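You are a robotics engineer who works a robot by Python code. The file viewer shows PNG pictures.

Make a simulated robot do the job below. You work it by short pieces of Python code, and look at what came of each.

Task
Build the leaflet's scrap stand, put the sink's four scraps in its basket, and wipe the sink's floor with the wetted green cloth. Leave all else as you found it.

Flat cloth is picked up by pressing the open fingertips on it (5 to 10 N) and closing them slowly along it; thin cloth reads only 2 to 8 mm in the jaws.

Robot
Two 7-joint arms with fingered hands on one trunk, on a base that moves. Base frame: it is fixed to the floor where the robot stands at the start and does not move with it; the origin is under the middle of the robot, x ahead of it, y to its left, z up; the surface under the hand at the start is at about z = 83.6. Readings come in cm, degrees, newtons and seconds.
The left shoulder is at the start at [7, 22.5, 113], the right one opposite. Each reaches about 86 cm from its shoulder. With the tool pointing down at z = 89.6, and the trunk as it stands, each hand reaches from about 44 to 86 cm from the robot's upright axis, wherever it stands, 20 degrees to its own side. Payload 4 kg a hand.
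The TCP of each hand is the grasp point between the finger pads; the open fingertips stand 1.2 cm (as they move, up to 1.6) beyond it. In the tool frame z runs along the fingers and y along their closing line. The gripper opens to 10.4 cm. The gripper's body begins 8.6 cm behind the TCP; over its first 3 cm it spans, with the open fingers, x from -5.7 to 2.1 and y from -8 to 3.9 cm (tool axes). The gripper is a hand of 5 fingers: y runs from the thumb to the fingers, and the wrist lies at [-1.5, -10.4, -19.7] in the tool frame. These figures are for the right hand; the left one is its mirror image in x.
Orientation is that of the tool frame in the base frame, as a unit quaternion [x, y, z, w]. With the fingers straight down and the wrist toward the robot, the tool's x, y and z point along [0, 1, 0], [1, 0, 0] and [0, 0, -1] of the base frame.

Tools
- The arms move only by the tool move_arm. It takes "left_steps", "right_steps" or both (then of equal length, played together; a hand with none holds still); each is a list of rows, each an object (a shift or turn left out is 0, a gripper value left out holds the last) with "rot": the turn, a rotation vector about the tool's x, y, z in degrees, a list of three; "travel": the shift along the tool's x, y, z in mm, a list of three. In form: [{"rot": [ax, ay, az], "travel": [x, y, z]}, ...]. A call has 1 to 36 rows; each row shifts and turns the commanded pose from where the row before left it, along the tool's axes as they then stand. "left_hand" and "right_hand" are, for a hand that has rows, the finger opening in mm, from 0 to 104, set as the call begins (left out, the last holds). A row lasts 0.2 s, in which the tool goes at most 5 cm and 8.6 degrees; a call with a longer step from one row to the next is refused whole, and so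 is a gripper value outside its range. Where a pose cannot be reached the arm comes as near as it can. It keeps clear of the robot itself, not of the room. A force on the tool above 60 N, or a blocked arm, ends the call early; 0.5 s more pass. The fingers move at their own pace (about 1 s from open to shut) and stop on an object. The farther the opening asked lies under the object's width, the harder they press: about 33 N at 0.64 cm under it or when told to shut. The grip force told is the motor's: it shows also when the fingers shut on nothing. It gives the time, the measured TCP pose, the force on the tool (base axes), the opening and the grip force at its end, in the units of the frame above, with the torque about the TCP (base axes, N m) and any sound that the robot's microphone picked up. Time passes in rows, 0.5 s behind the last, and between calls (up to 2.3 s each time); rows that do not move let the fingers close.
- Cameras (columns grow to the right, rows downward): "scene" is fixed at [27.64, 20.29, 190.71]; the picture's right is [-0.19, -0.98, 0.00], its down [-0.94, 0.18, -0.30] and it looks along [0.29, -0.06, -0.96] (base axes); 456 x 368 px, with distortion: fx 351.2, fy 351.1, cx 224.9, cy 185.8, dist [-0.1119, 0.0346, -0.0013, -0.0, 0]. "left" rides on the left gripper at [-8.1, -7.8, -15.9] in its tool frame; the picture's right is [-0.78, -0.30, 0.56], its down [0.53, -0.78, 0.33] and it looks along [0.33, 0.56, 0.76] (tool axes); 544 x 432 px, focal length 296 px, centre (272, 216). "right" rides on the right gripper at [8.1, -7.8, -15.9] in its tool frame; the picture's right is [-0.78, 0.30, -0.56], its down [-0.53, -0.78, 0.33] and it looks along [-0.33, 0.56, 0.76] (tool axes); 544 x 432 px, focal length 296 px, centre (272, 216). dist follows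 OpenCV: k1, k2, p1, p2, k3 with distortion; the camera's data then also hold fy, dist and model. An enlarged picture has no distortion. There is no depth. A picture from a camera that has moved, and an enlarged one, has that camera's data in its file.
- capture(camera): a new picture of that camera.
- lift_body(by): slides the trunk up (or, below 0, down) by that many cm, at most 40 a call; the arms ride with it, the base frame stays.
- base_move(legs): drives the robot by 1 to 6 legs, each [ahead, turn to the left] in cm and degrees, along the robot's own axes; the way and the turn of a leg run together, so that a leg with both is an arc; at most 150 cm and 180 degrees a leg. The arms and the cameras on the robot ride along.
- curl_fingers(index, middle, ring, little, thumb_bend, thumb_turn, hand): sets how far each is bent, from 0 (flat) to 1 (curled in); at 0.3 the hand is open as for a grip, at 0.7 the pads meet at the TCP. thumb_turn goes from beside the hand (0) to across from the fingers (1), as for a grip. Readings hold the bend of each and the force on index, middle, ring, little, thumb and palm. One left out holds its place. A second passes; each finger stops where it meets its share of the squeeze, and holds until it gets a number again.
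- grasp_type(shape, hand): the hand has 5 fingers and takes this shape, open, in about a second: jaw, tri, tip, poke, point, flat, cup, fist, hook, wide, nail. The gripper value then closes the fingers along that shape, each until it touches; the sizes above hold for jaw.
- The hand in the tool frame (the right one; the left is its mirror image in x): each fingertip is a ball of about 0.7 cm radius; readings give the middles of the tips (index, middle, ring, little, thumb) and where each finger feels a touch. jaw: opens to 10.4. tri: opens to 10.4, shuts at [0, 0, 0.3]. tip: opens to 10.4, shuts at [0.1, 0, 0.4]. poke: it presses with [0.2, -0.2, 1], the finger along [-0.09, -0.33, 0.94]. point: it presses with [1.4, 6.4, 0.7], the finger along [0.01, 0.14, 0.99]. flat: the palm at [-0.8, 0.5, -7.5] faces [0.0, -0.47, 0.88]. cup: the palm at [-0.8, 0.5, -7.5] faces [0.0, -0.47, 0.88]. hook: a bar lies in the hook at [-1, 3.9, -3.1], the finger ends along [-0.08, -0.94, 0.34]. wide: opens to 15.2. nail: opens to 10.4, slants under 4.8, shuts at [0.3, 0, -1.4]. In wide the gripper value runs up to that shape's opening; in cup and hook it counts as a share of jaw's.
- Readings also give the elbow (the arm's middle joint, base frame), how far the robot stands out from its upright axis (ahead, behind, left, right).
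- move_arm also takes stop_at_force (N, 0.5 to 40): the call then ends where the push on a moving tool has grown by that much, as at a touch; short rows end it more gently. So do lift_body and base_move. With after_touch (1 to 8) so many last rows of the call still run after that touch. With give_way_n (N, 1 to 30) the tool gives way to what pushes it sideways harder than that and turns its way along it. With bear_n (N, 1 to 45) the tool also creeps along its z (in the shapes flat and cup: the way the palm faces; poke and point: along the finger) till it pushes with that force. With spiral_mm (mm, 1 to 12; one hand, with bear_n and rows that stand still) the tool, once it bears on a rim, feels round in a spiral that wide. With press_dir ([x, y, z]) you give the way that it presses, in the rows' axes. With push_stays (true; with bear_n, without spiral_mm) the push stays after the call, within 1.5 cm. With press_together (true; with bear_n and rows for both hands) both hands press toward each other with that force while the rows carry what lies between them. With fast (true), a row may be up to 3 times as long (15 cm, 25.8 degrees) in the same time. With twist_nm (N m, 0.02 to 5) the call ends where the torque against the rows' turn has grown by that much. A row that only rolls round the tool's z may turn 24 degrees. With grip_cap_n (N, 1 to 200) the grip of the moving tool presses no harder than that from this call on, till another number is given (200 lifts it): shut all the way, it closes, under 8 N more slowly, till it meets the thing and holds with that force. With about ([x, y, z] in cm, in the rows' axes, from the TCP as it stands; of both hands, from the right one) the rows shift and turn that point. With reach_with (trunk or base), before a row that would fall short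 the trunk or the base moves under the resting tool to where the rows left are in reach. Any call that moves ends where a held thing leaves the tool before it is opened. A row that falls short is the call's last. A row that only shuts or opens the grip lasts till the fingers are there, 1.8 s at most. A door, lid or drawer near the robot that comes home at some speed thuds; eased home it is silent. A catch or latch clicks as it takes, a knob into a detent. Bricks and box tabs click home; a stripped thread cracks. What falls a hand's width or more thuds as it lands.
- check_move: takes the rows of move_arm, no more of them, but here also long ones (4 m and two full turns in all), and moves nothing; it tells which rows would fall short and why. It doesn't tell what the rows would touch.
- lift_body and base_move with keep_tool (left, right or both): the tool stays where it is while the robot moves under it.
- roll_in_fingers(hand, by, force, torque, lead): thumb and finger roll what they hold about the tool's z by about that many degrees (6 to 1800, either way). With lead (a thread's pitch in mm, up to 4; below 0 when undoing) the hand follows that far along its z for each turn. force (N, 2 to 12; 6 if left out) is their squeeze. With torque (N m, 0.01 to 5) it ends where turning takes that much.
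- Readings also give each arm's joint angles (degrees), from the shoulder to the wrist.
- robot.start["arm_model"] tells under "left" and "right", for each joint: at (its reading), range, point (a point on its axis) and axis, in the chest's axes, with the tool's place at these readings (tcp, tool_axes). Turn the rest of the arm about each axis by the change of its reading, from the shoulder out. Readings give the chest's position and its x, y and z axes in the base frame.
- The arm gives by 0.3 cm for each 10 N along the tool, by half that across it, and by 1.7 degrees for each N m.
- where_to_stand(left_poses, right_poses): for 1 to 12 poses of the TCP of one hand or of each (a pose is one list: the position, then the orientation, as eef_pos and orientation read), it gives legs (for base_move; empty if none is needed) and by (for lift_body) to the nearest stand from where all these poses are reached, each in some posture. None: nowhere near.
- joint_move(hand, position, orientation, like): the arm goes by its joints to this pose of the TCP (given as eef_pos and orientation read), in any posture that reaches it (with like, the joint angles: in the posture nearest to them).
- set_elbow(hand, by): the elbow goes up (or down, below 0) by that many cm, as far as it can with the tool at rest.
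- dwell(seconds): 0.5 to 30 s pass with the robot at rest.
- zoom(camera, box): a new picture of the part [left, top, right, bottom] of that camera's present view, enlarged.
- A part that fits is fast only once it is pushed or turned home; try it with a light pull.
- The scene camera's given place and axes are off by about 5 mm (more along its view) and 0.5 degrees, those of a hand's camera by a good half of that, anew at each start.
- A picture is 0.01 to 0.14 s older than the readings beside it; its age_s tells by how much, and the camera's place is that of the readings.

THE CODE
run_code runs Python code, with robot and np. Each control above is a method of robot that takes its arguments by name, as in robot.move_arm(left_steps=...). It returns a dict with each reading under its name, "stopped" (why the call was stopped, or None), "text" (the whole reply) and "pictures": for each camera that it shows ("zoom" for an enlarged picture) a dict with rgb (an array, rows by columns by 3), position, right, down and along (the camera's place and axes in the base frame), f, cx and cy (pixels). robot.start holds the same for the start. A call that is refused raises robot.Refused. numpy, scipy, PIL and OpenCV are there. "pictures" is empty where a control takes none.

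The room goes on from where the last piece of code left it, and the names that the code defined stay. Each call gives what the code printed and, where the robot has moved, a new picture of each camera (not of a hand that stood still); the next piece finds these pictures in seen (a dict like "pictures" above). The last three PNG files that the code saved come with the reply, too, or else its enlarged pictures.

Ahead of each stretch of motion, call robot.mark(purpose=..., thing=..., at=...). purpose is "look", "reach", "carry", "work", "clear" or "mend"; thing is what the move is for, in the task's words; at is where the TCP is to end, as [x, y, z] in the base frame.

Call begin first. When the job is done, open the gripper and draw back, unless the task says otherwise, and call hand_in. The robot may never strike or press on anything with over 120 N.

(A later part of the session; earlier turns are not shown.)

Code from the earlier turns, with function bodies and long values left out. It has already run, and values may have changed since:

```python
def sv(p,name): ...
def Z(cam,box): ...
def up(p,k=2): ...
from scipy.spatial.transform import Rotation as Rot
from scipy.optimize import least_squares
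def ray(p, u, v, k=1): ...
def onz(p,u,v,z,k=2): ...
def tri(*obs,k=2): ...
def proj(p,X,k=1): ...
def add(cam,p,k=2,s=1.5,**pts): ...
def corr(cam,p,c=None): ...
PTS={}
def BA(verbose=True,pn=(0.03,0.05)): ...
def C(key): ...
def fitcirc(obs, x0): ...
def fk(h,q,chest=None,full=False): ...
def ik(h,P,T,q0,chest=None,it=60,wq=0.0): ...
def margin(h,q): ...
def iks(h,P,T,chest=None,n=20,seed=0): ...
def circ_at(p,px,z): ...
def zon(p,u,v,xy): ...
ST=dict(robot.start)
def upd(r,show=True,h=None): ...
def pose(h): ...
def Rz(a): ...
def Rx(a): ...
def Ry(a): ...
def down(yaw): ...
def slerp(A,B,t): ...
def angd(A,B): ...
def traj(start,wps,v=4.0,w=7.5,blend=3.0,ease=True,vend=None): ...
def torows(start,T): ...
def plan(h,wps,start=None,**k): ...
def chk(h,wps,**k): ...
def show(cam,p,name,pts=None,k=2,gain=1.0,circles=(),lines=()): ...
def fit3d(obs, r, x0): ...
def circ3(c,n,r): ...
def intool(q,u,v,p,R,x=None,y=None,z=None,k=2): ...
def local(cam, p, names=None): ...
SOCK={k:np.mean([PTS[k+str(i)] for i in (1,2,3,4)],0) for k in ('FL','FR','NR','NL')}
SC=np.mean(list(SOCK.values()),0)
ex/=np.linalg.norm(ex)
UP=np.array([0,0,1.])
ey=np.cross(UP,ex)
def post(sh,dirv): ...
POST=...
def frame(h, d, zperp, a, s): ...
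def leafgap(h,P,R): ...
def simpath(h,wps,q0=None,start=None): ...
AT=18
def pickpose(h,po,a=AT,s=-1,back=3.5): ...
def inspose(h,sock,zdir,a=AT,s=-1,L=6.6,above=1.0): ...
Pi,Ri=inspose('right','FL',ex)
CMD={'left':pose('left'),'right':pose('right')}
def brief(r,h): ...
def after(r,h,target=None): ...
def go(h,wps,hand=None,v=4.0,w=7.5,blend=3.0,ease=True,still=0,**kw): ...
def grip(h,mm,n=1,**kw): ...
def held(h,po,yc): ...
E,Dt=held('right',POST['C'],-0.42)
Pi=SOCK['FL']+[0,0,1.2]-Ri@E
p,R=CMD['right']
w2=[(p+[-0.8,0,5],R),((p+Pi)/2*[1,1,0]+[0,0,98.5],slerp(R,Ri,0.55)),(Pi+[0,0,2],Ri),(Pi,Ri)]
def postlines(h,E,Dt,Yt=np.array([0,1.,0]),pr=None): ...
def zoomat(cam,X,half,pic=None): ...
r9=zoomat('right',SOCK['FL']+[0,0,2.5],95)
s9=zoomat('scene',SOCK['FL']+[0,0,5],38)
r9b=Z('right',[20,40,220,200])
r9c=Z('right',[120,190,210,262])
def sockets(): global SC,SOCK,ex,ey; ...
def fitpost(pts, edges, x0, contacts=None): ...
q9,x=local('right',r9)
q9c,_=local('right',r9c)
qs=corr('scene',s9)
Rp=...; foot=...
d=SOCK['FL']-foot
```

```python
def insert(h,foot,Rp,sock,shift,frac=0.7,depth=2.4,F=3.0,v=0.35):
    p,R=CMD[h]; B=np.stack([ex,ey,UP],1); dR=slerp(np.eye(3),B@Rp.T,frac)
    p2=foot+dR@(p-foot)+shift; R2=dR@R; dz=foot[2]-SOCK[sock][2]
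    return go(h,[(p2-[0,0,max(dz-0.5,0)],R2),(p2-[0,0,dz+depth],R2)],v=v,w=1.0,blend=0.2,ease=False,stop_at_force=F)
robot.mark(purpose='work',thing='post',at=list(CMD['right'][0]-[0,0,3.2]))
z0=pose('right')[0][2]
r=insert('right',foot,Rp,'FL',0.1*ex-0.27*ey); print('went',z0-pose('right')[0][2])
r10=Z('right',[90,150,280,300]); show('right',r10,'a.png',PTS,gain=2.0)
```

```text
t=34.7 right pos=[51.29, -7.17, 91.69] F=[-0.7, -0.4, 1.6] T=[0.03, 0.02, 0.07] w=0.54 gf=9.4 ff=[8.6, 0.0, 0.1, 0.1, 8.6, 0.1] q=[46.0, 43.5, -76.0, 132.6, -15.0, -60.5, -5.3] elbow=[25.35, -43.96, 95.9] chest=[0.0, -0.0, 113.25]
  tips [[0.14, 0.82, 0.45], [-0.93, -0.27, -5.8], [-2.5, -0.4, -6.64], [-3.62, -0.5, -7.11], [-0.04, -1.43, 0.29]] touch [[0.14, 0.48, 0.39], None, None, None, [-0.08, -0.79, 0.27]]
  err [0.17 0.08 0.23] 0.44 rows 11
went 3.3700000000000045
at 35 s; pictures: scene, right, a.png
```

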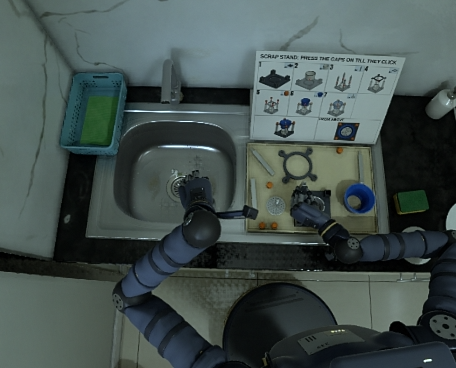

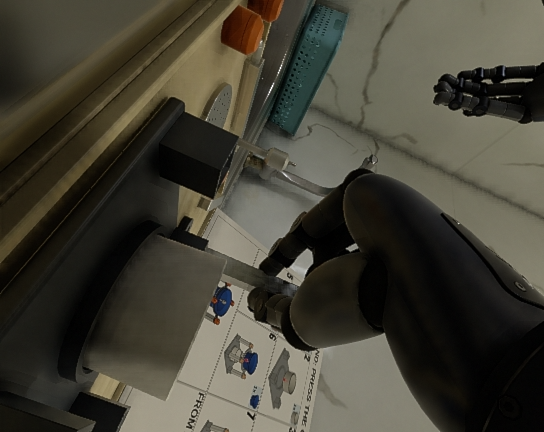

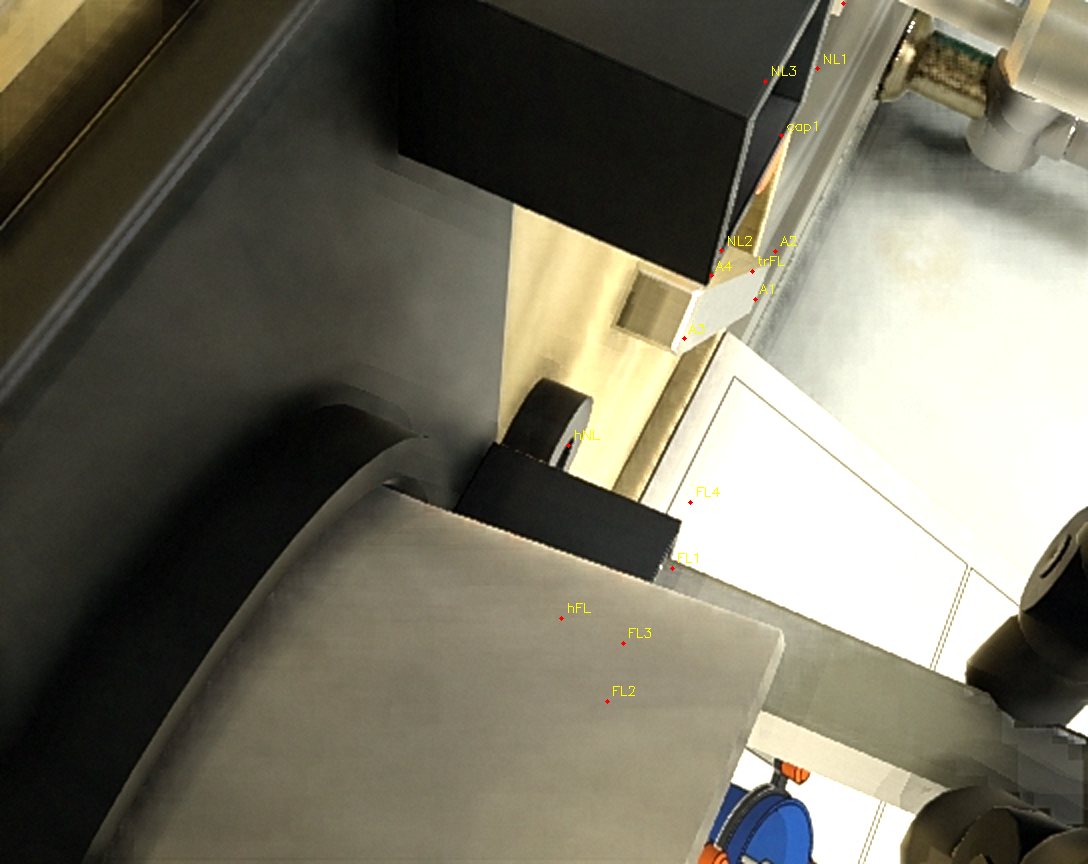

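```python
def posts_now():
    PB=[onz(C('lB'),u,v,PTS['B1'][2]) for u,v in [(886,718),(941,702)]]
    return {'A':post((PTS['A1']+PTS['A2'])/2,PTS['A1']+PTS['A2']-PTS['A3']-PTS['A4']),
      'D':post((PTS['D1']+PTS['D2'])/2,PTS['D1']-PTS['D3']),'B':post((PB[0]+PB[1])/2,PB[0]+PB[1]-PTS['B1']-PTS['B2'])}
POST.update(posts_now()); print(POST)
P,R=pickpose('right',POST['D']); p0,R0=CMD['right']
w1=[(p0-3.2*ex+[0,0,1.0],R0),(p0-3*ex-10*ey+[0,0,5.5],slerp(R0,R,0.25)),(P+[-3,1,7],slerp(R0,R,0.85)),(P+[-0.3,0,2.5],R)]
simpath('right',w1); r=chk('right',w1)
robot.mark(purpose='clear',thing='post',at=list(w1[0][0]))
r=grip('right',30)
robot.mark(purpose='reach',thing='post',at=list(P))
r=go('right',w1,blend=2)
r11=Z('right',[150,150,350,350]); show('right',r11,'a.png',PTS,gain=1.6,lines=[[POST['D']['sh']+[0,0,.6],POST['D']['sh']+[0,0,.6]-10*POST['D']['d']]])
s11=Z('scene',[280,175,355,236]); show('scene',s11,'b.png',PTS,gain=1.6,lines=[[SOCK['FL'],SOCK['FL']+[0,0,9.5]]])
```

```text
{'A': {'sh': array([68.44,  2.81, 84.62]), 'd': array([0.9 , 0.44, 0.  ])}, 'C': {'sh': array([ 63.87, -20.38,  84.68]), 'd': array([ 0.97, -0.24,  0.  ])}, 'D': {'sh': array([ 60.59, -31.46,  84.62]), 'd': array([ 0.97, -0.25,  0.  ])}, 'B': {'sh': array([49.51,  6.68, 84.63]), 'd': array([-0.99,  0.15,  0.  ])}}
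min [ 38.84  41.08 -76.38  54.33 -15.39 -98.01 -60.  ] max [ 63.96  65.49 -39.05 144.   101.28 -59.71  -5.21] end [ 63.96  41.08 -47.76  54.33 100.91 -98.01 -60.  ] maxerr 0.8266522037743985
right hand would fall short: row 3, 4 (row 3: joint 4 at its end (1 is at the shoulder); short by 2.1 cm and 4.0 degrees; another posture of the arm reaches the last pose; with reach_with the robot looks for a place from which the rows are in reach)
right fingertips at the last pose, as now bent (base frame): [[57.0, -29.9, 87.1], [59.5, -31.6, 92.7], [61.2, -32.1, 93.0], [62.4, -32.6, 93.1], [56.6, -32.0, 87.2]]
t=36.2 right pos=[51.32, -7.19, 91.68] F=[-0.1, -0.03, 0.19] T=[0.0, 0.03, -0.03] w=3.11 gf=0.0 ff=[0.0, 0.0, 0.1, 0.1, 0.0, 0.0] q=[46.0, 43.5, -76.0, 132.5, -15.0, -60.4, -5.3] elbow=[25.35, -43.96, 95.9] chest=[0.01, -0.0, 113.25]
t=37.3 right pos=[47.3, -10.1, 94.32] F=[-0.1, -0.4, 0.3] T=[0.03, 0.0, -0.02] w=3.11 gf=0.0 ff=[0.1, 0.0, 0.1, 0.0, 0.0, 0.1] q=[50.5, 51.6, -72.9, 143.8, 0.9, -65.1, -4.6] elbow=[24.17, -47.26, 99.57] chest=[0.02, 0.07, 113.2]
  >> right hand out of reach, approached as far as the arm can: row 3 (row 3: joint 4 at its end (1 is at the shoulder); short by 2.2 cm and 4.0 degrees)
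  err [-9.71 20.53  6.63] 82.4 rows 15
at 37 s; pictures: scene, right, a.png, b.png
```

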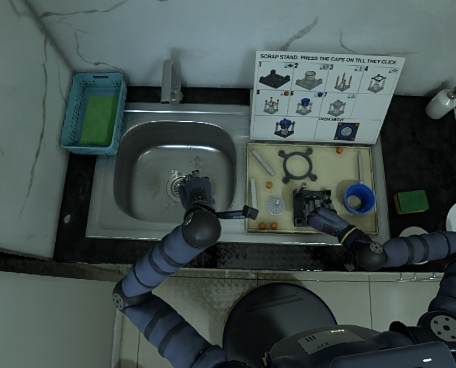

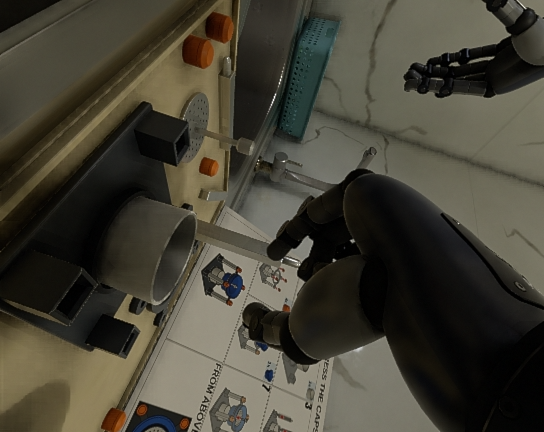

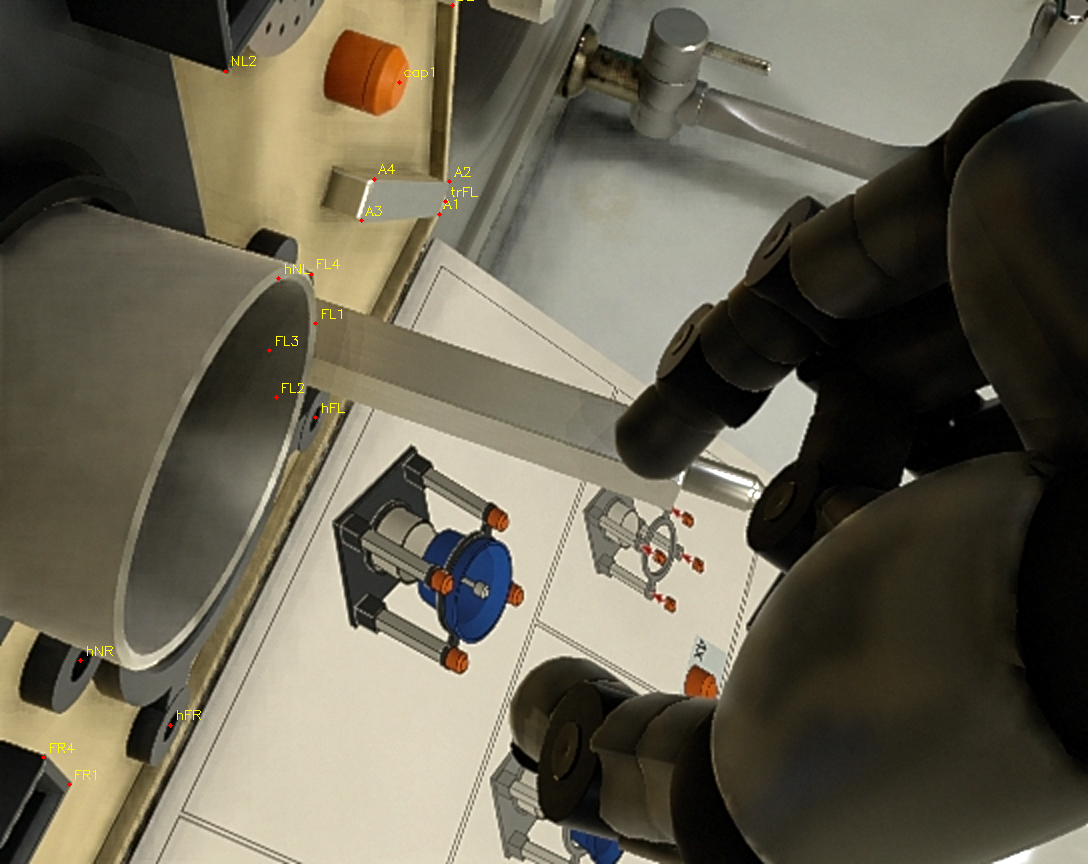

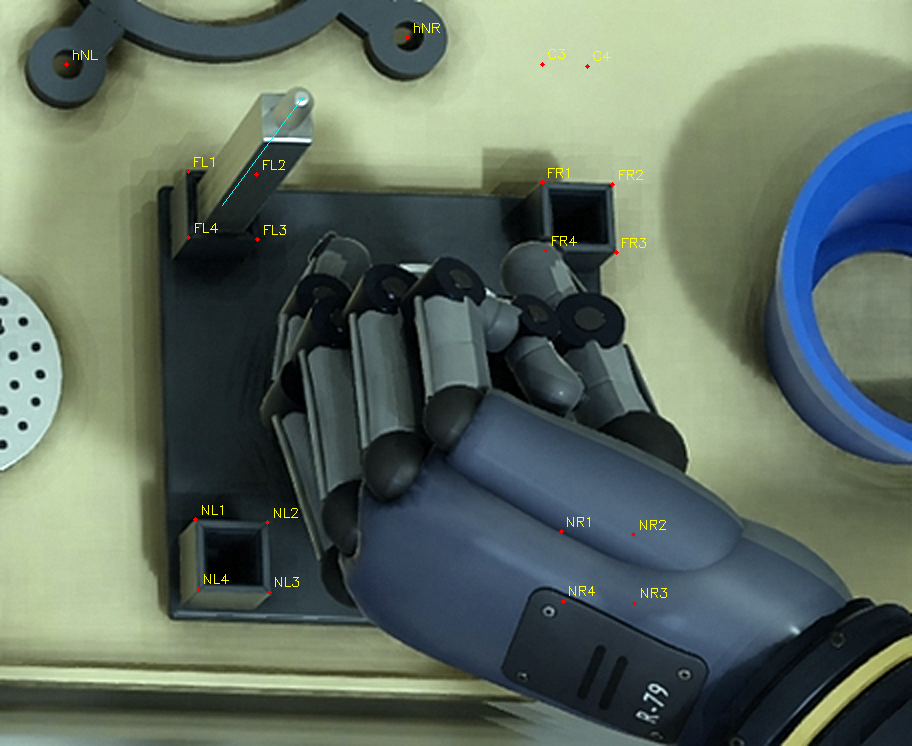

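```python
def go(h,wps,hand=None,v=4.0,w=7.5,blend=3.0,ease=True,still=0,check=True,**kw):
    rows=plan(h,wps,start=CMD[h],v=v,w=w,blend=blend,ease=ease)+[{'travel':[0,0,0]}]*still
    if check:
        c=robot.check_move(**{h+'_steps':rows})
        if 'every row is in reach' not in c['text']: raise RuntimeError(c['text'])
    a={h+'_steps':rows}
    if hand is not None: a[h+'_hand']=hand
    r=robot.move_arm(**a,**kw); after(r,h,(np.array(wps[-1][0],float),wps[-1][1])); brief(r,h)
    p,R=pose(h); print('  err',p-np.array(wps[-1][0]),round(angd(R,wps[-1][1]),2),'rows',len(rows))
    return r
def simpath(h,wps,q0=None,start=None,dz=0):
    q=np.array(ST[h+'_joint angles'] if q0 is None else q0,float); T=traj(pose(h) if start is None else start,wps,v=2,w=5); out=[]
    for P,R in T:
        q,e=ik(h,P,R,q,np.array(ST['chest position'])+[0,0,dz]); out.append((q.copy(),e))
    Q=np.array([o[0] for o in out]); print('min',Q.min(0).round(),'max',Q.max(0).round(),'end',Q[-1].round(),'maxerr',round(max(o[1] for o in out),2)); return Q
def lift(by,**kw):
    r=robot.lift_body(by=by,**kw); upd(r,False)
    for h in ('left','right'): CMD[h]=pose(h)
    print(r['stopped'],r['chest position'],r['left_eef_pos'],r['right_eef_pos']); return r
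p0,R0=pose('right'); p0=p0+[0,0,6]
Pi=SOCK['FR']+[0,0,1.2]-Ri@E
w1=[(p0+[3,-9,0],slerp(R0,R,0.4)),(P+[-3,1,7],slerp(R0,R,0.85)),(P+[-0.3,0,2.5],R)]
w2=[(P,R),(P+[-0.8,0,5],R),((P+Pi)/2*[1,1,0]+[1,1,98.5],slerp(R,Ri,0.55)),(Pi+[0,0,2],Ri),(Pi,Ri),(Pi-[0,0,3.3],Ri),(Pi-[0,0,2.3]-3*ex,Ri)]
Q=simpath('right',w1,start=(p0,R0),dz=6); Q=simpath('right',w2,q0=Q[-1],start=w1[-1],dz=6)
# left hand plans
pl,Rl=pose('left'); pl=pl+[0,0,6]
PA,RA=pickpose('left',POST['A'],a=16); PiA,RiA=inspose('left','NR',ex,a=16)
Q=simpath('left',[(PA+[-4,3,9],slerp(Rl,RA,.85)),(PA,RA)],start=(pl,Rl),dz=6)
Q=simpath('left',[(PA+[-1,0,6],RA),((50,0,100),slerp(RA,RiA,.6)),(PiA+[0,0,2],RiA),(PiA-[0,0,3.3],RiA),(PiA-[0,0,2.3]-3*ex,RiA)],q0=Q[-1],start=(PA,RA),dz=6)
```

```text
min [ 52.  43. -72.  49.   6. -86. -69.] max [ 69.  68. -68. 143. 117. -50.  -4.] end [ 69.  43. -72.  49. 117. -86. -69.] maxerr 0.0
min [ 29.  42. -73.  48. -31. -86. -70.] max [ 70.  69. -70. 138. 117. -41.   6.] end [ 29.  61. -73. 138. -31. -49.   5.] maxerr 0.01
min [  55.    2.  -42.   32.   52. -113.  -46.] max [ 64.  39. -32. 122.  74. -74.  47.] end [ 64.   2. -41.  32.  74. -74. -46.] maxerr 0.0
min [ 22.   3. -77.  36. -22. -78. -43.] max [ 63.  28. -41. 130.  74. -47. -27.] end [ 22.  17. -77. 125. -22. -49. -34.] maxerr 0.0
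at 37 s; pictures: none, as the robot has not moved
```

```python
robot.mark(purpose='reach',thing='post',at=list(P))
lift(6)
p0,R0=CMD['right']
w1=[(p0+[3.5,-9,0],slerp(R0,R,0.42)),(P+[-3,1,7],slerp(R0,R,0.85)),(P+[-0.3,0,2.5],R)]
r=go('right',w1,blend=3)
r11=Z('right',[150,150,350,350]); show('right',r11,'a.png',PTS,gain=1.6,lines=[[POST['D']['sh']+[0,0,.6],POST['D']['sh']+[0,0,.6]-10*POST['D']['d']]])
```

```text
None [-0.0, 0.09, 119.22] [49.96, 21.06, 110.01] [47.19, -9.99, 100.3]
t=41.6 right pos=[57.14, -30.83, 87.64] F=[0.6, 0.0, 0.5] T=[0.0, -0.01, -0.02] w=3.11 gf=0.1 ff=[0.0, 0.0, 0.1, 0.0, 0.0, 0.0] q=[68.4, 42.0, -70.2, 48.4, 115.4, -87.5, -68.8] elbow=[31.16, -43.0, 110.18] chest=[-0.03, 0.08, 119.03]
  err [ 0.13 -0.2  -0.05] 0.42 rows 13
at 42 s; pictures: scene, right, left, a.png
```

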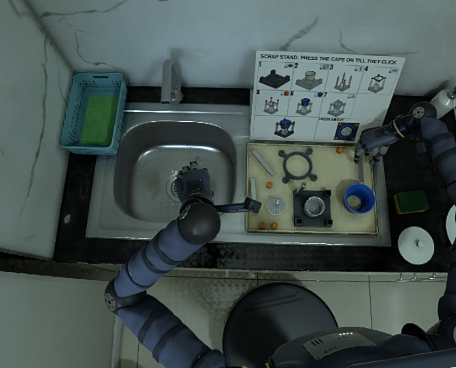

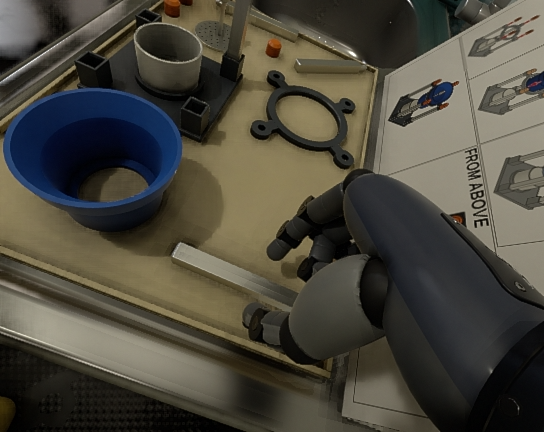

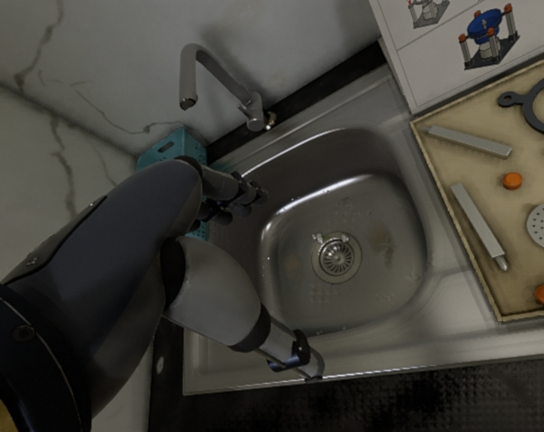

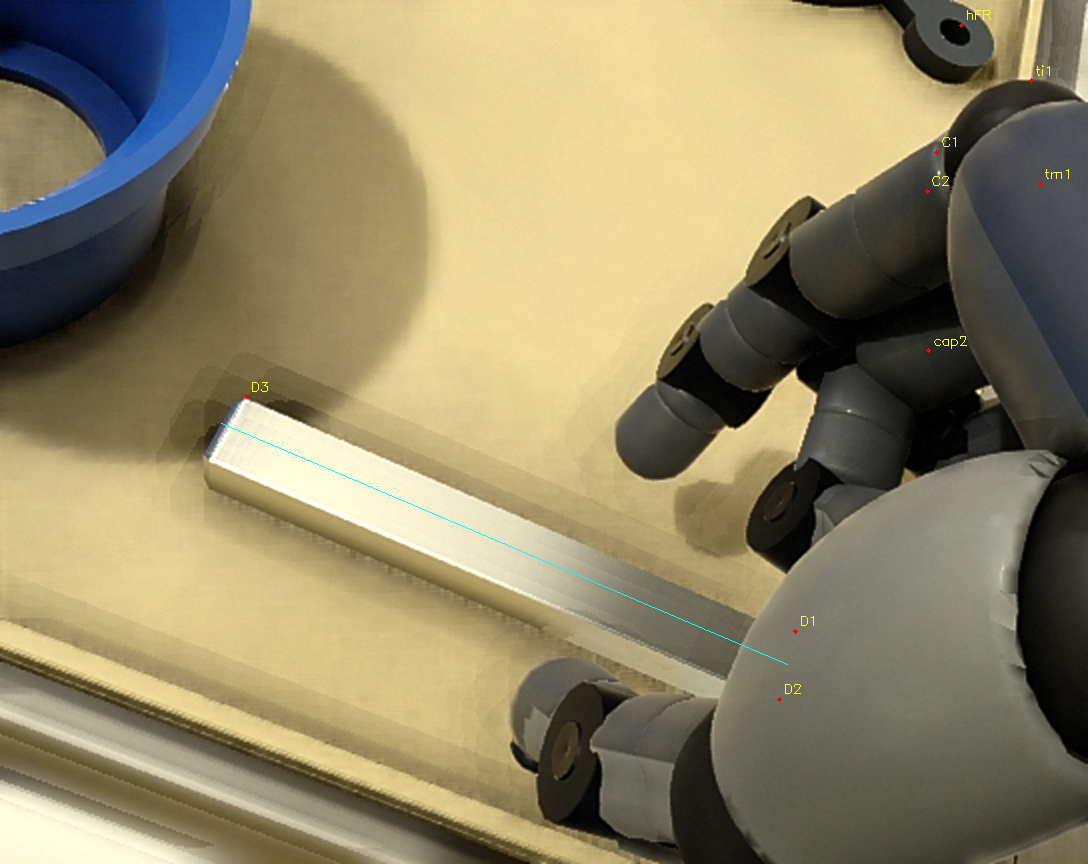

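```python
rBK=Z('right',[0,70,215,240]); l1a=Z('left',[400,70,544,300]); l1b=Z('left',[290,210,380,290])
r=go('right',[(P+[0,0,0.05],R)],v=1.0,stop_at_force=3)
r=grip('right',0,grip_cap_n=20)
E,Dt=held('right',POST['D'],-0.2); print(E,Dt)
assert r['right_finger forces'][0]>4
p,R=CMD['right']; Ri=frame('right',UP,ex,AT,-1)
Pi=SOCK['FR']+[0,0,1.0]-Ri@E
w2=[(p+[-0.8,0,5],R),((p+Pi)/2*[1,1,0]+[1,1,99],slerp(R,Ri,0.55)),(Pi+[0,0,2.2],Ri),(Pi,Ri)]
robot.mark(purpose='carry',thing='post',at=list(Pi-[0,0,3.1]))
r=go('right',w2,v=3.5,w=7)
r12=Z('right',[100,170,290,320]); show('right',r12,'a.png',PTS,gain=2.0,lines=postlines('right',E,Dt))
s12=zoomat('scene',SOCK['FR']+[0,0,5],38); show('scene',s12,'b.png',PTS,gain=1.8,lines=postlines('right',E,Dt))
```

```text
t=43.4 right pos=[57.46, -30.69, 85.36] F=[0.9, 0.1, 0.3] T=[-0.01, -0.03, 0.03] w=3.08 gf=0.0 ff=[0.0, 0.0, 0.0, 0.0, 0.5, 0.1] q=[66.8, 40.1, -70.0, 44.9, 114.6, -86.6, -71.5] elbow=[31.6, -42.49, 109.44] chest=[-0.05, 0.07, 119.03]
  tips [[0.01, 2.32, 0.4], [-0.78, -0.37, -4.68], [-2.47, -0.67, -5.52], [-3.69, -0.74, -6.16], [-0.02, -2.32, 0.31]] touch [None, None, None, None, [-0.5, -2.47, 1.18]]
  >> stopped in row 4 (right hand): the force on the tool changed by as much as was asked; the commanded pose now lies on the row's line, as far along as the tool got
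  err [ 0.15 -0.06  0.12] 0.29 rows 4
t=45.1 right pos=[57.46, -30.69, 85.34] F=[-0.15, -0.28, 1.0] T=[0.01, -0.01, -0.02] w=0.72 gf=8.8 ff=[8.2, 0.0, 0.1, 0.1, 8.5, 0.0] q=[66.8, 40.1, -70.0, 44.9, 114.6, -86.6, -71.5] elbow=[31.6, -42.49, 109.44] chest=[-0.04, 0.08, 119.03]
  tips [[0.06, 1.1, 0.4], [-0.81, -0.39, -5.17], [-2.59, -0.66, -5.99], [-3.66, -0.75, -6.62], [0.09, -1.08, 0.32]] touch [[0.08, 0.58, 0.39], None, None, None, [0.05, -0.64, 0.28]]
[ 6.32 -0.2   2.81] [-0.95 -0.   -0.31]
t=48.8 right pos=[49.0, -16.33, 95.02] F=[-0.8, -0.2, -0.5] T=[0.0, 0.0, -0.02] w=0.75 gf=9.1 ff=[7.9, 0.0, 0.0, 0.0, 7.9, 0.0] q=[32.8, 62.5, -67.9, 137.1, -21.6, -46.1, 1.4] elbow=[16.7, -50.9, 104.91] chest=[-0.01, 0.18, 119.0]
  tips [[0.05, 0.99, 0.45], [-0.78, -0.17, -5.91], [-2.5, -0.38, -6.64], [-3.64, -0.45, -6.91], [0.06, -1.1, 0.31]] touch [[0.05, 0.56, 0.37], None, None, None, [0.14, -0.54, 0.3]]
  err [-0.05 -0.13  0.08] 0.52 rows 16
at 49 s; pictures: scene, right, a.png, b.png
```

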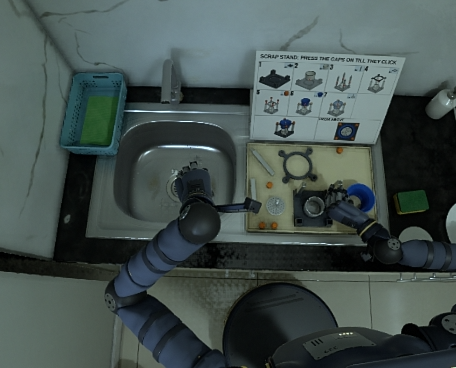

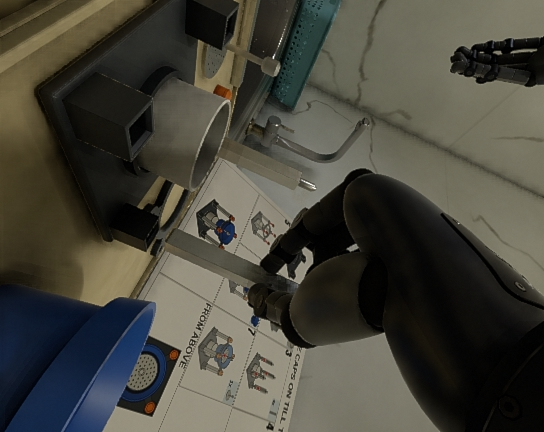

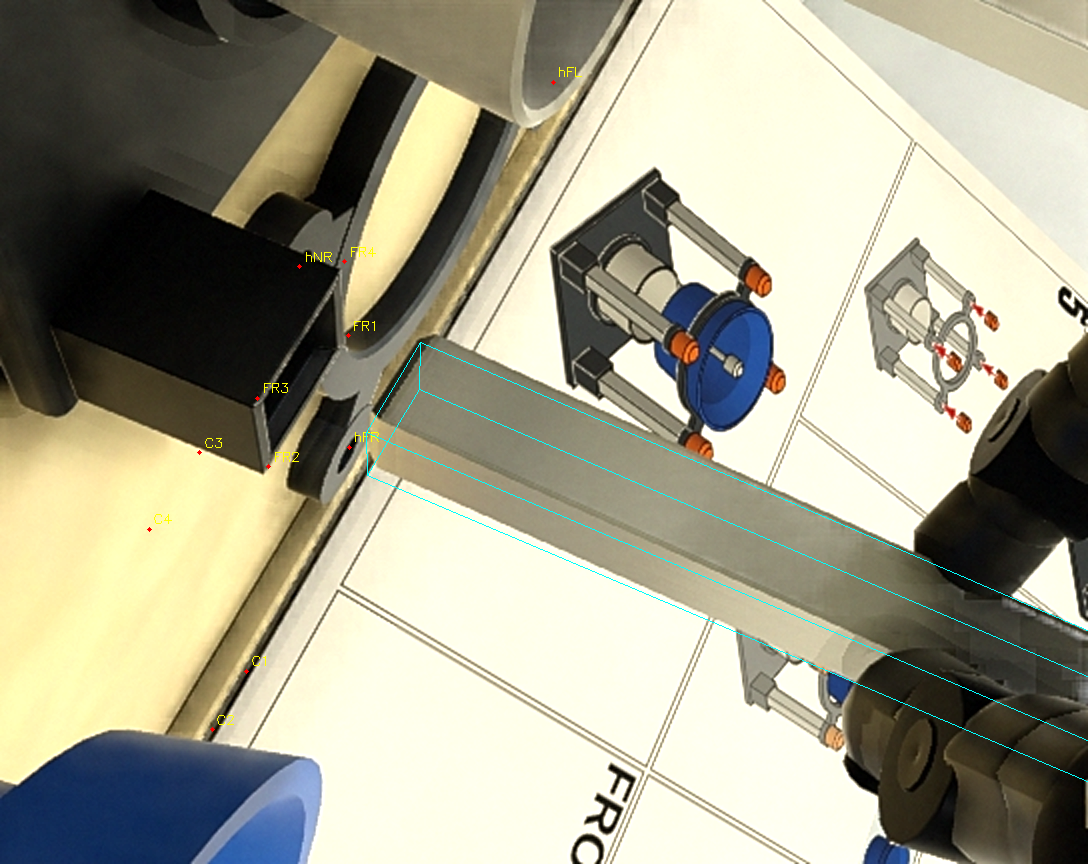

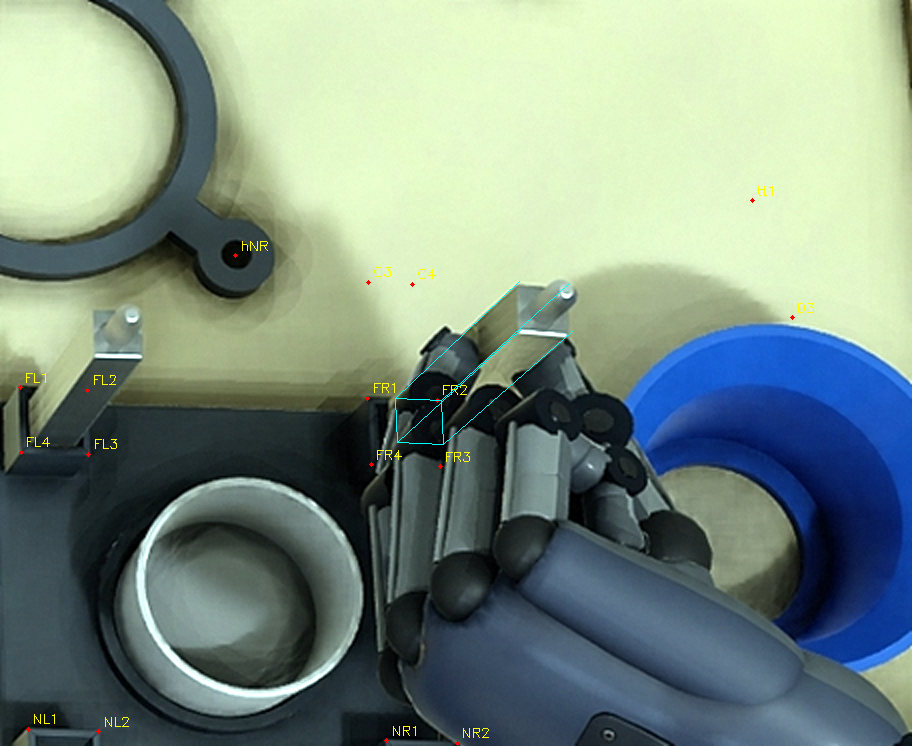

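```python
add('right',r12,FR4=(338,268),FR3=(253,405),FR2=(265,472),FR1=(343,345),hFR=(346,454),s=2)
q,x=local('right',r12); qs=corr('scene',s12); print(x)
foot,Rp=fitpost([(q,(-1,1,.15),(436,335),3),(q,(-1,-1,.15),(382,419),3),(q,(1,-1,.15),(381,469),3),(qs,(-1,1,10.1),(520,333),2),(qs,(-1,-1,10.1),(569,334),2),(qs,(1,1,10.1),(517,285),2)],
  [(q,(-1,1),(915,547),2),(q,(1,-1),(845,677),2),(q,(-1,-1),(870,648),3)],SOCK['FR']+[0,0,1.0])
d=SOCK['FR']-foot; print('to socket ex,ey,z',d@ex,d@ey,d[2])
p,R=pose('right'); fm=p+R@(E+[0,0.2,0]); print('model',(SOCK['FR']-fm)@ex,(SOCK['FR']-fm)@ey)
```

```text
[ 0.04 -0.03 -0.    0.13  0.04  0.08]
foot [ 49.57 -16.42  88.12] rot(ex,ey,up) [ 1.57  0.27 -1.12] sd [0.21 0.04 0.04 0.54 1.09 1.1 ] res [ 0.1 -0.1 -0.3  1.1 -0.3 -0.6 -0.  -0.4  0.6  0.6  0.4 -0.4  1.9 -1.3 -2.1]
to socket ex,ey,z 0.16296139259551246 -0.1040779211681476 -1.0649169664434908
model 0.004069903974749722 -0.11045991547187
at 49 s; pictures: none, as the robot has not moved
```

```python
robot.mark(purpose='work',thing='post',at=list(CMD['right'][0]-[0,0,3.2]))
z0=pose('right')[0][2]
r=insert('right',foot,Rp,'FR',0.08*ex-0.11*ey,depth=2.6); print('went',z0-pose('right')[0][2])
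r13=Z('right',[90,150,330,320]); show('right',r13,'a.png',PTS,gain=2.0)
```

```text
t=50.5 right pos=[48.96, -16.24, 93.94] F=[-1.0, 0.8, 1.1] T=[-0.01, 0.0, 0.0] w=0.82 gf=12.0 ff=[11.5, 0.1, 0.0, 0.1, 11.4, 0.1] q=[32.3, 62.2, -68.4, 135.7, -22.1, -44.7, 0.5] elbow=[16.58, -50.9, 104.9] chest=[-0.03, 0.2, 119.0]
  tips [[0.24, 1.07, 0.44], [-0.78, -0.17, -5.91], [-2.5, -0.38, -6.64], [-3.64, -0.45, -6.91], [0.06, -1.1, 0.31]] touch [[0.27, 0.55, 0.4], None, None, None, [0.11, -0.63, 0.3]]
  >> stopped in row 6 (right hand): the force on the tool changed by as much as was asked; the commanded pose now lies on the row's line, as far along as the tool got
  err [-0.13  0.    2.64] 0.1 rows 11
went 1.0799999999999983
at 51 s; pictures: scene, right, a.png
```

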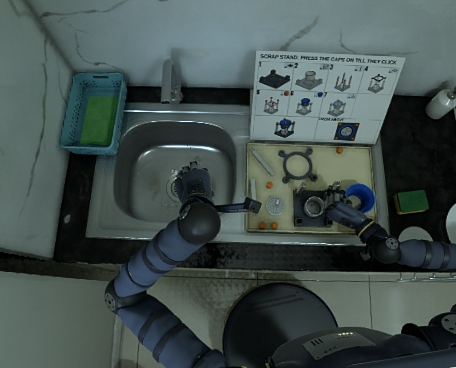

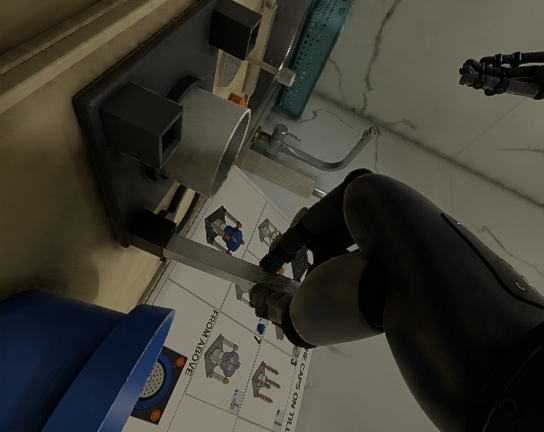

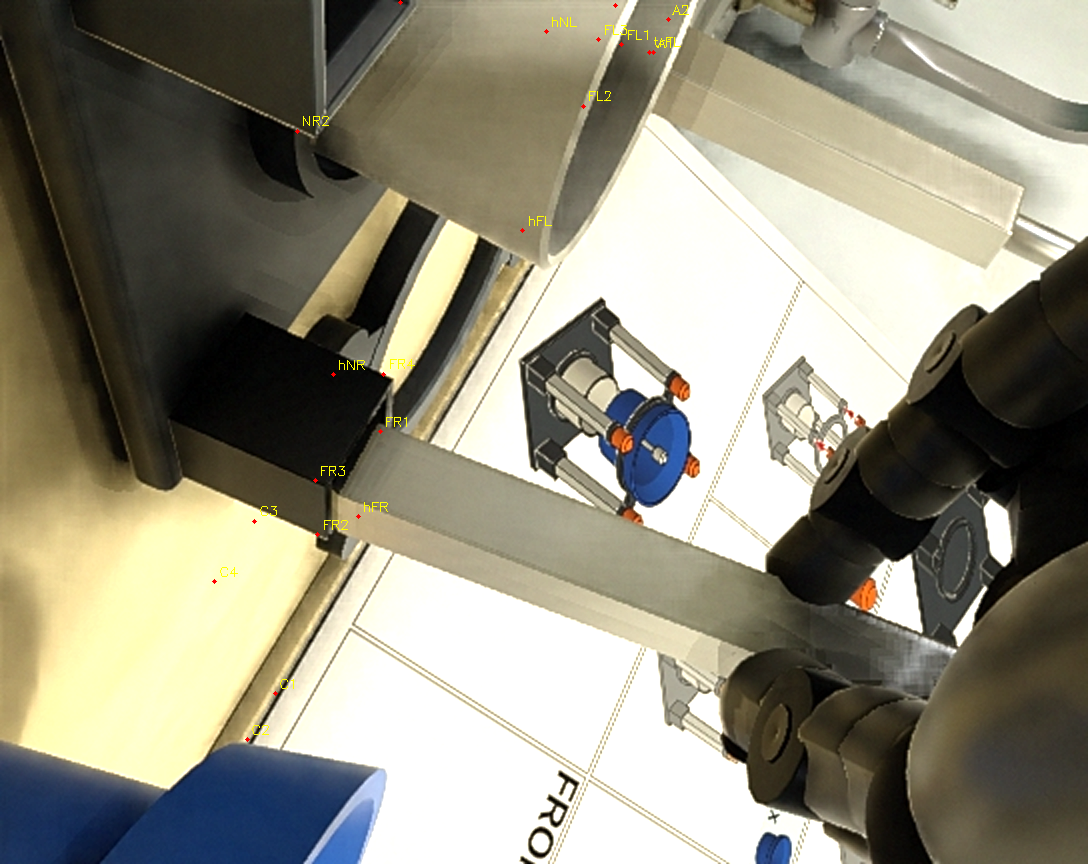

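```python
r13b=Z('right',[125,210,205,274]); show('right',r13b,'a.png',gain=2.6)
s13=zoomat('scene',SOCK['FR']+[0,0,5],30); show('scene',s13,'b.png',PTS,gain=1.8,lines=[[SOCK['FR'],SOCK['FR']+[0,0,11.6]]])
```

```text
at 51 s; pictures: a.png, b.png
```

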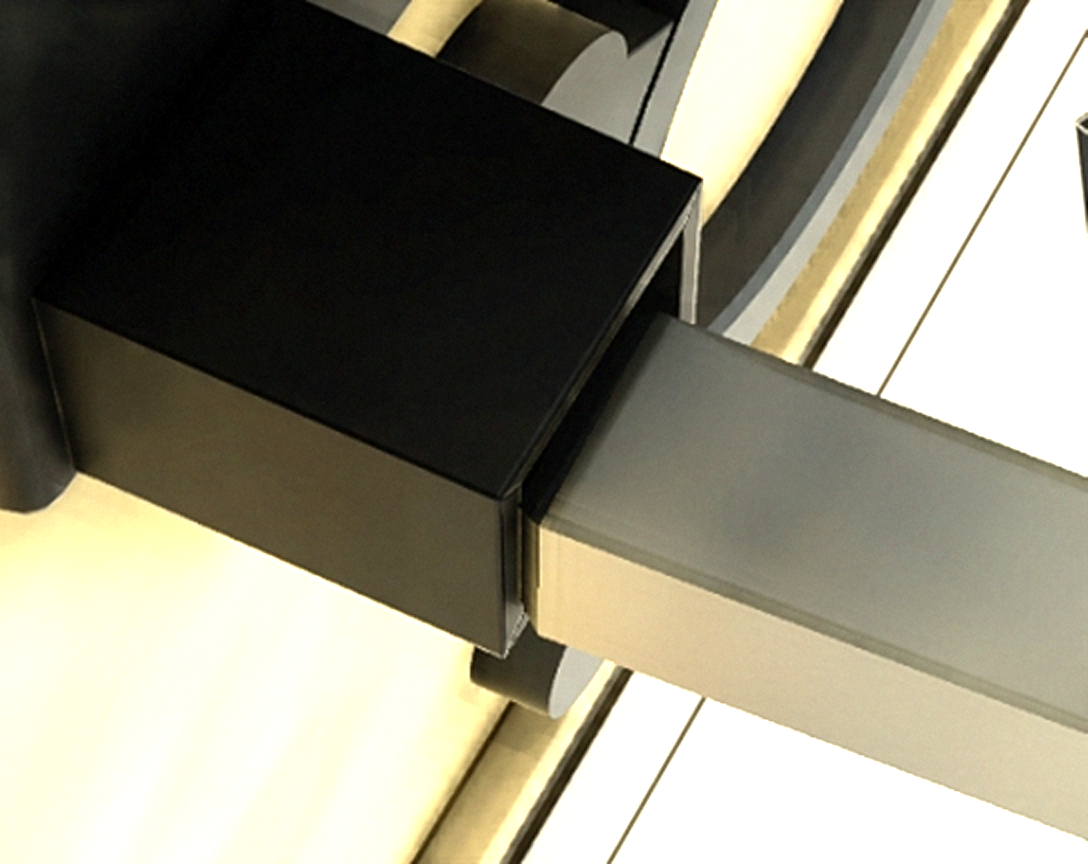

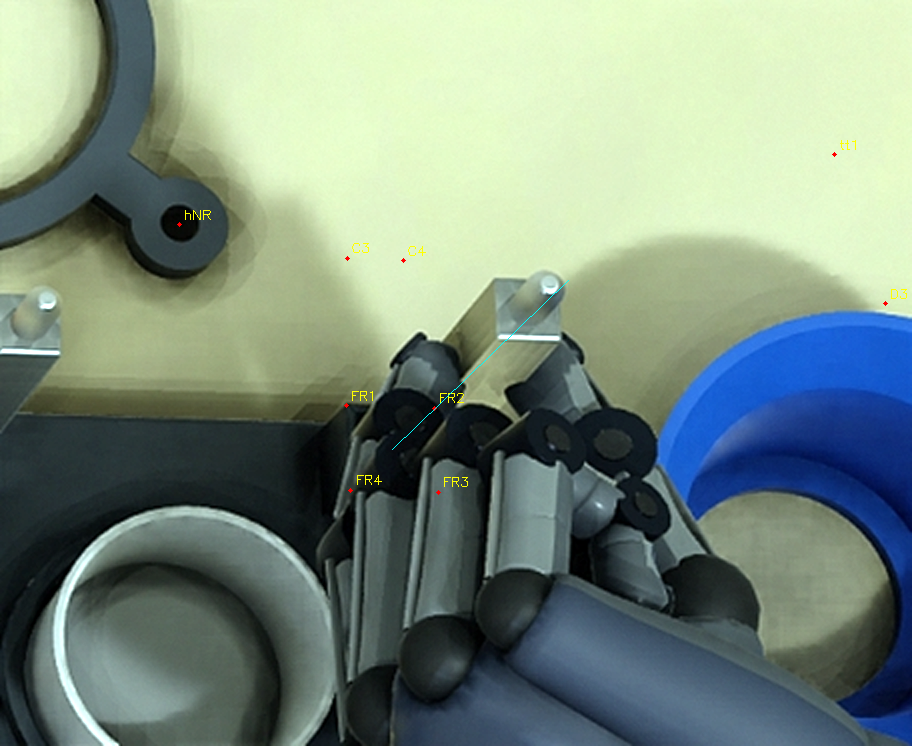

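```python
add('right',r13b,FR4=(702,179),FR3=(500,499),FR2=(505,657),s=2); add('right',r13,NR2=(317,139),s=2)
q,x=local('right',r13b); q2,_=local('right',r13); qs=corr('scene',s13); print(x)
print(proj(q,[PTS[k] for k in('FR4','FR3','FR2')],2))
foot,Rp=fitpost([(q,(-1,1,.15),(668,312),4),(q,(-1,-1,.15),(541,522),4),(q,(1,-1,.15),(538,634),4),(qs,(-1,1,10.1),(499,339),2),(qs,(-1,-1,10.1),(559,341),2),(qs,(1,1,10.1),(496,279),2)],
  [(q,(-1,1),(1087,478),3),(q,(1,-1),(1087,846),3),(q,(-1,-1),(1087,730),3),(q2,(-1,1),(765,572),2),(q2,(1,-1),(720,680),2)],SOCK['FR'])
d=SOCK['FR']-foot; print('to socket ex,ey,z',d@ex,d@ey,d[2])
```

```text
[-0.14 -0.05 -0.03  0.1   0.01 -0.04]
[[702.32 180.02]
 [500.65 498.09]
 [504.95 656.72]]
foot [ 49.64 -16.82  87.04] rot(ex,ey,up) [-2.89 -0.69 -2.93] sd [0.15 0.03 0.03 0.39 0.76 0.68] res [-1.5  0.1  0.4  0.1  0.5  0.6 -0.7 -0.6  1.6  0.5  0.7 -0.8 -0.3 -0.7 -0.   0.5 -1.4]
to socket ex,ey,z 0.008661116642764508 0.26595216018877943 0.01739246825036389
at 51 s; pictures: none, as the robot has not moved
```

```python
p,R=CMD['right']
robot.mark(purpose='mend',thing='post',at=list(p+0.2*ey+[0,0,0.25]))
r=go('right',[(p+0.2*ey+[0,0,0.25],R)],v=0.4,ease=False)
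r13b=Z('right',[125,210,205,274]); show('right',r13b,'a.png',gain=2.6)
s13=zoomat('scene',SOCK['FR']+[0,0,5],30); show('scene',s13,'b.png',PTS,gain=1.8,lines=[[SOCK['FR'],SOCK['FR']+[0,0,11.6]]])
```

```text
t=51.1 right pos=[49.04, -16.12, 94.17] F=[-1.5, 1.0, -0.1] T=[0.0, 0.02, 0.0] w=0.97 gf=9.1 ff=[8.0, 0.0, 0.0, 0.1, 8.1, 0.0] q=[32.8, 61.8, -68.5, 135.9, -21.3, -45.2, -0.1] elbow=[16.99, -50.5, 104.82] chest=[-0.02, 0.19, 119.0]
  tips [[0.13, 1.01, 0.41], [-0.78, -0.17, -5.91], [-2.5, -0.38, -6.64], [-3.64, -0.45, -6.91], [0.06, -1.24, 0.32]] touch [[0.13, 0.49, 0.27], None, None, None, [0.13, -0.67, 0.26]]
  err [ 0.03 -0.07 -0.02] 0.13 rows 1
at 51 s; pictures: scene, a.png, b.png
```

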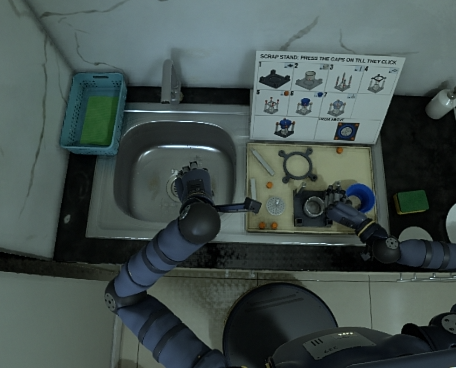

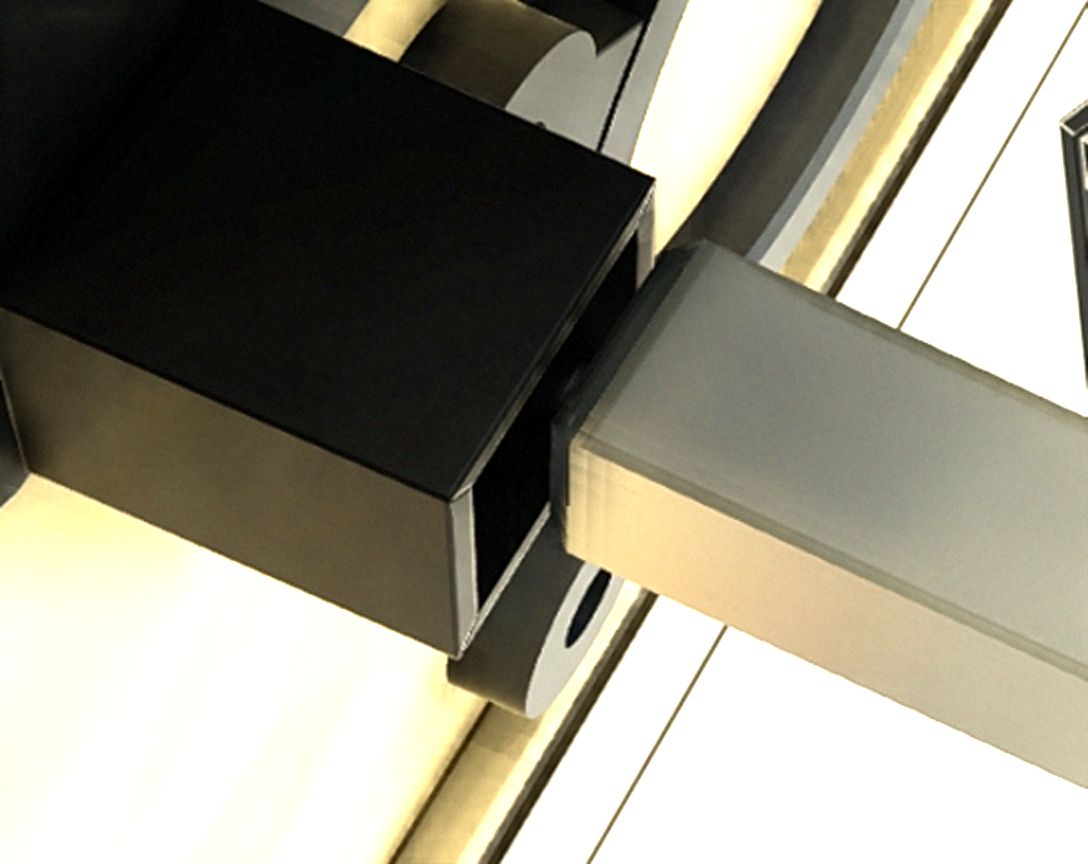

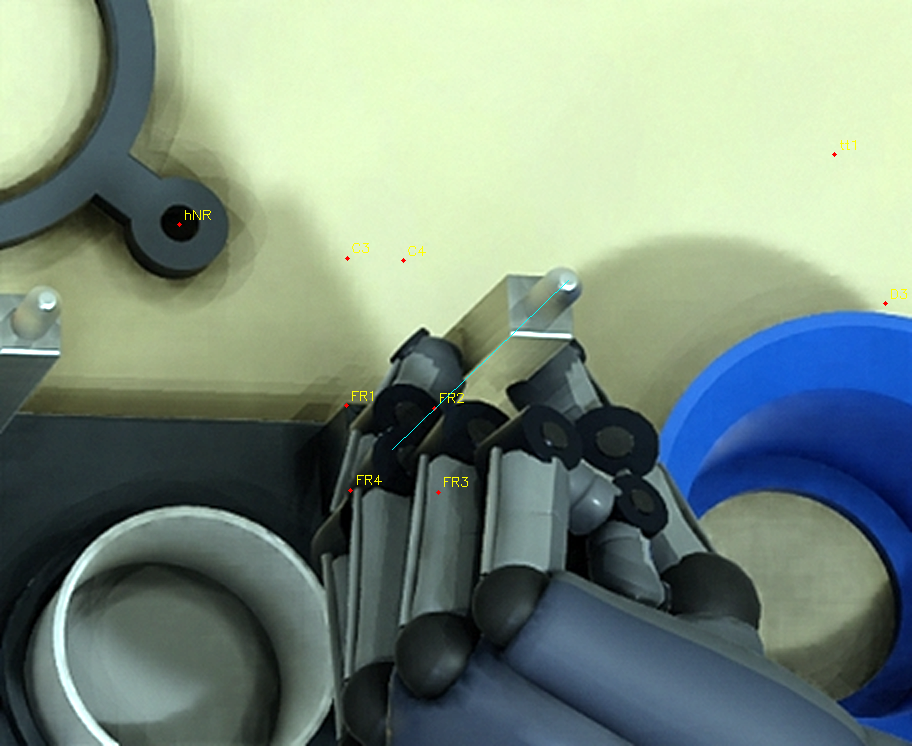

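```python
add('right',r13b,FR4=(655,179),FR3=(451,499),FR2=(458,659),s=2)
q,x=local('right',r13b); qs=corr('scene',s13)
foot,Rp=fitpost([(q,(-1,1,.15),(702,238),4),(q,(-1,-1,.15),(570,445),4),(q,(1,-1,.15),(567,550),4),(qs,(-1,1,10.1),(510,335),2),(qs,(-1,-1,10.1),(573,338),2),(qs,(1,1,10.1),(507,275),2)],
  [(q,(-1,1),(1087,418),3),(q,(1,-1),(1087,789),3),(q,(-1,-1),(1087,676),3)],SOCK['FR'])
d=SOCK['FR']-foot; print('to socket ex,ey,z',d@ex,d@ey,d[2])
```

```text
foot [ 49.68 -16.31  87.18] rot(ex,ey,up) [ 0.79 -0.05 -1.01] sd [0.15 0.03 0.03 0.42 0.76 0.69] res [ 0.1  0.1 -0.1 -0.6  0.   0.5 -0.2 -0.  -0.   0.2 -0.  -0.2 -0.6 -0.2  0.9]
to socket ex,ey,z 0.0845254460272253 -0.23843542324416028 -0.12166700235488292
at 51 s; pictures: none, as the robot has not moved
```

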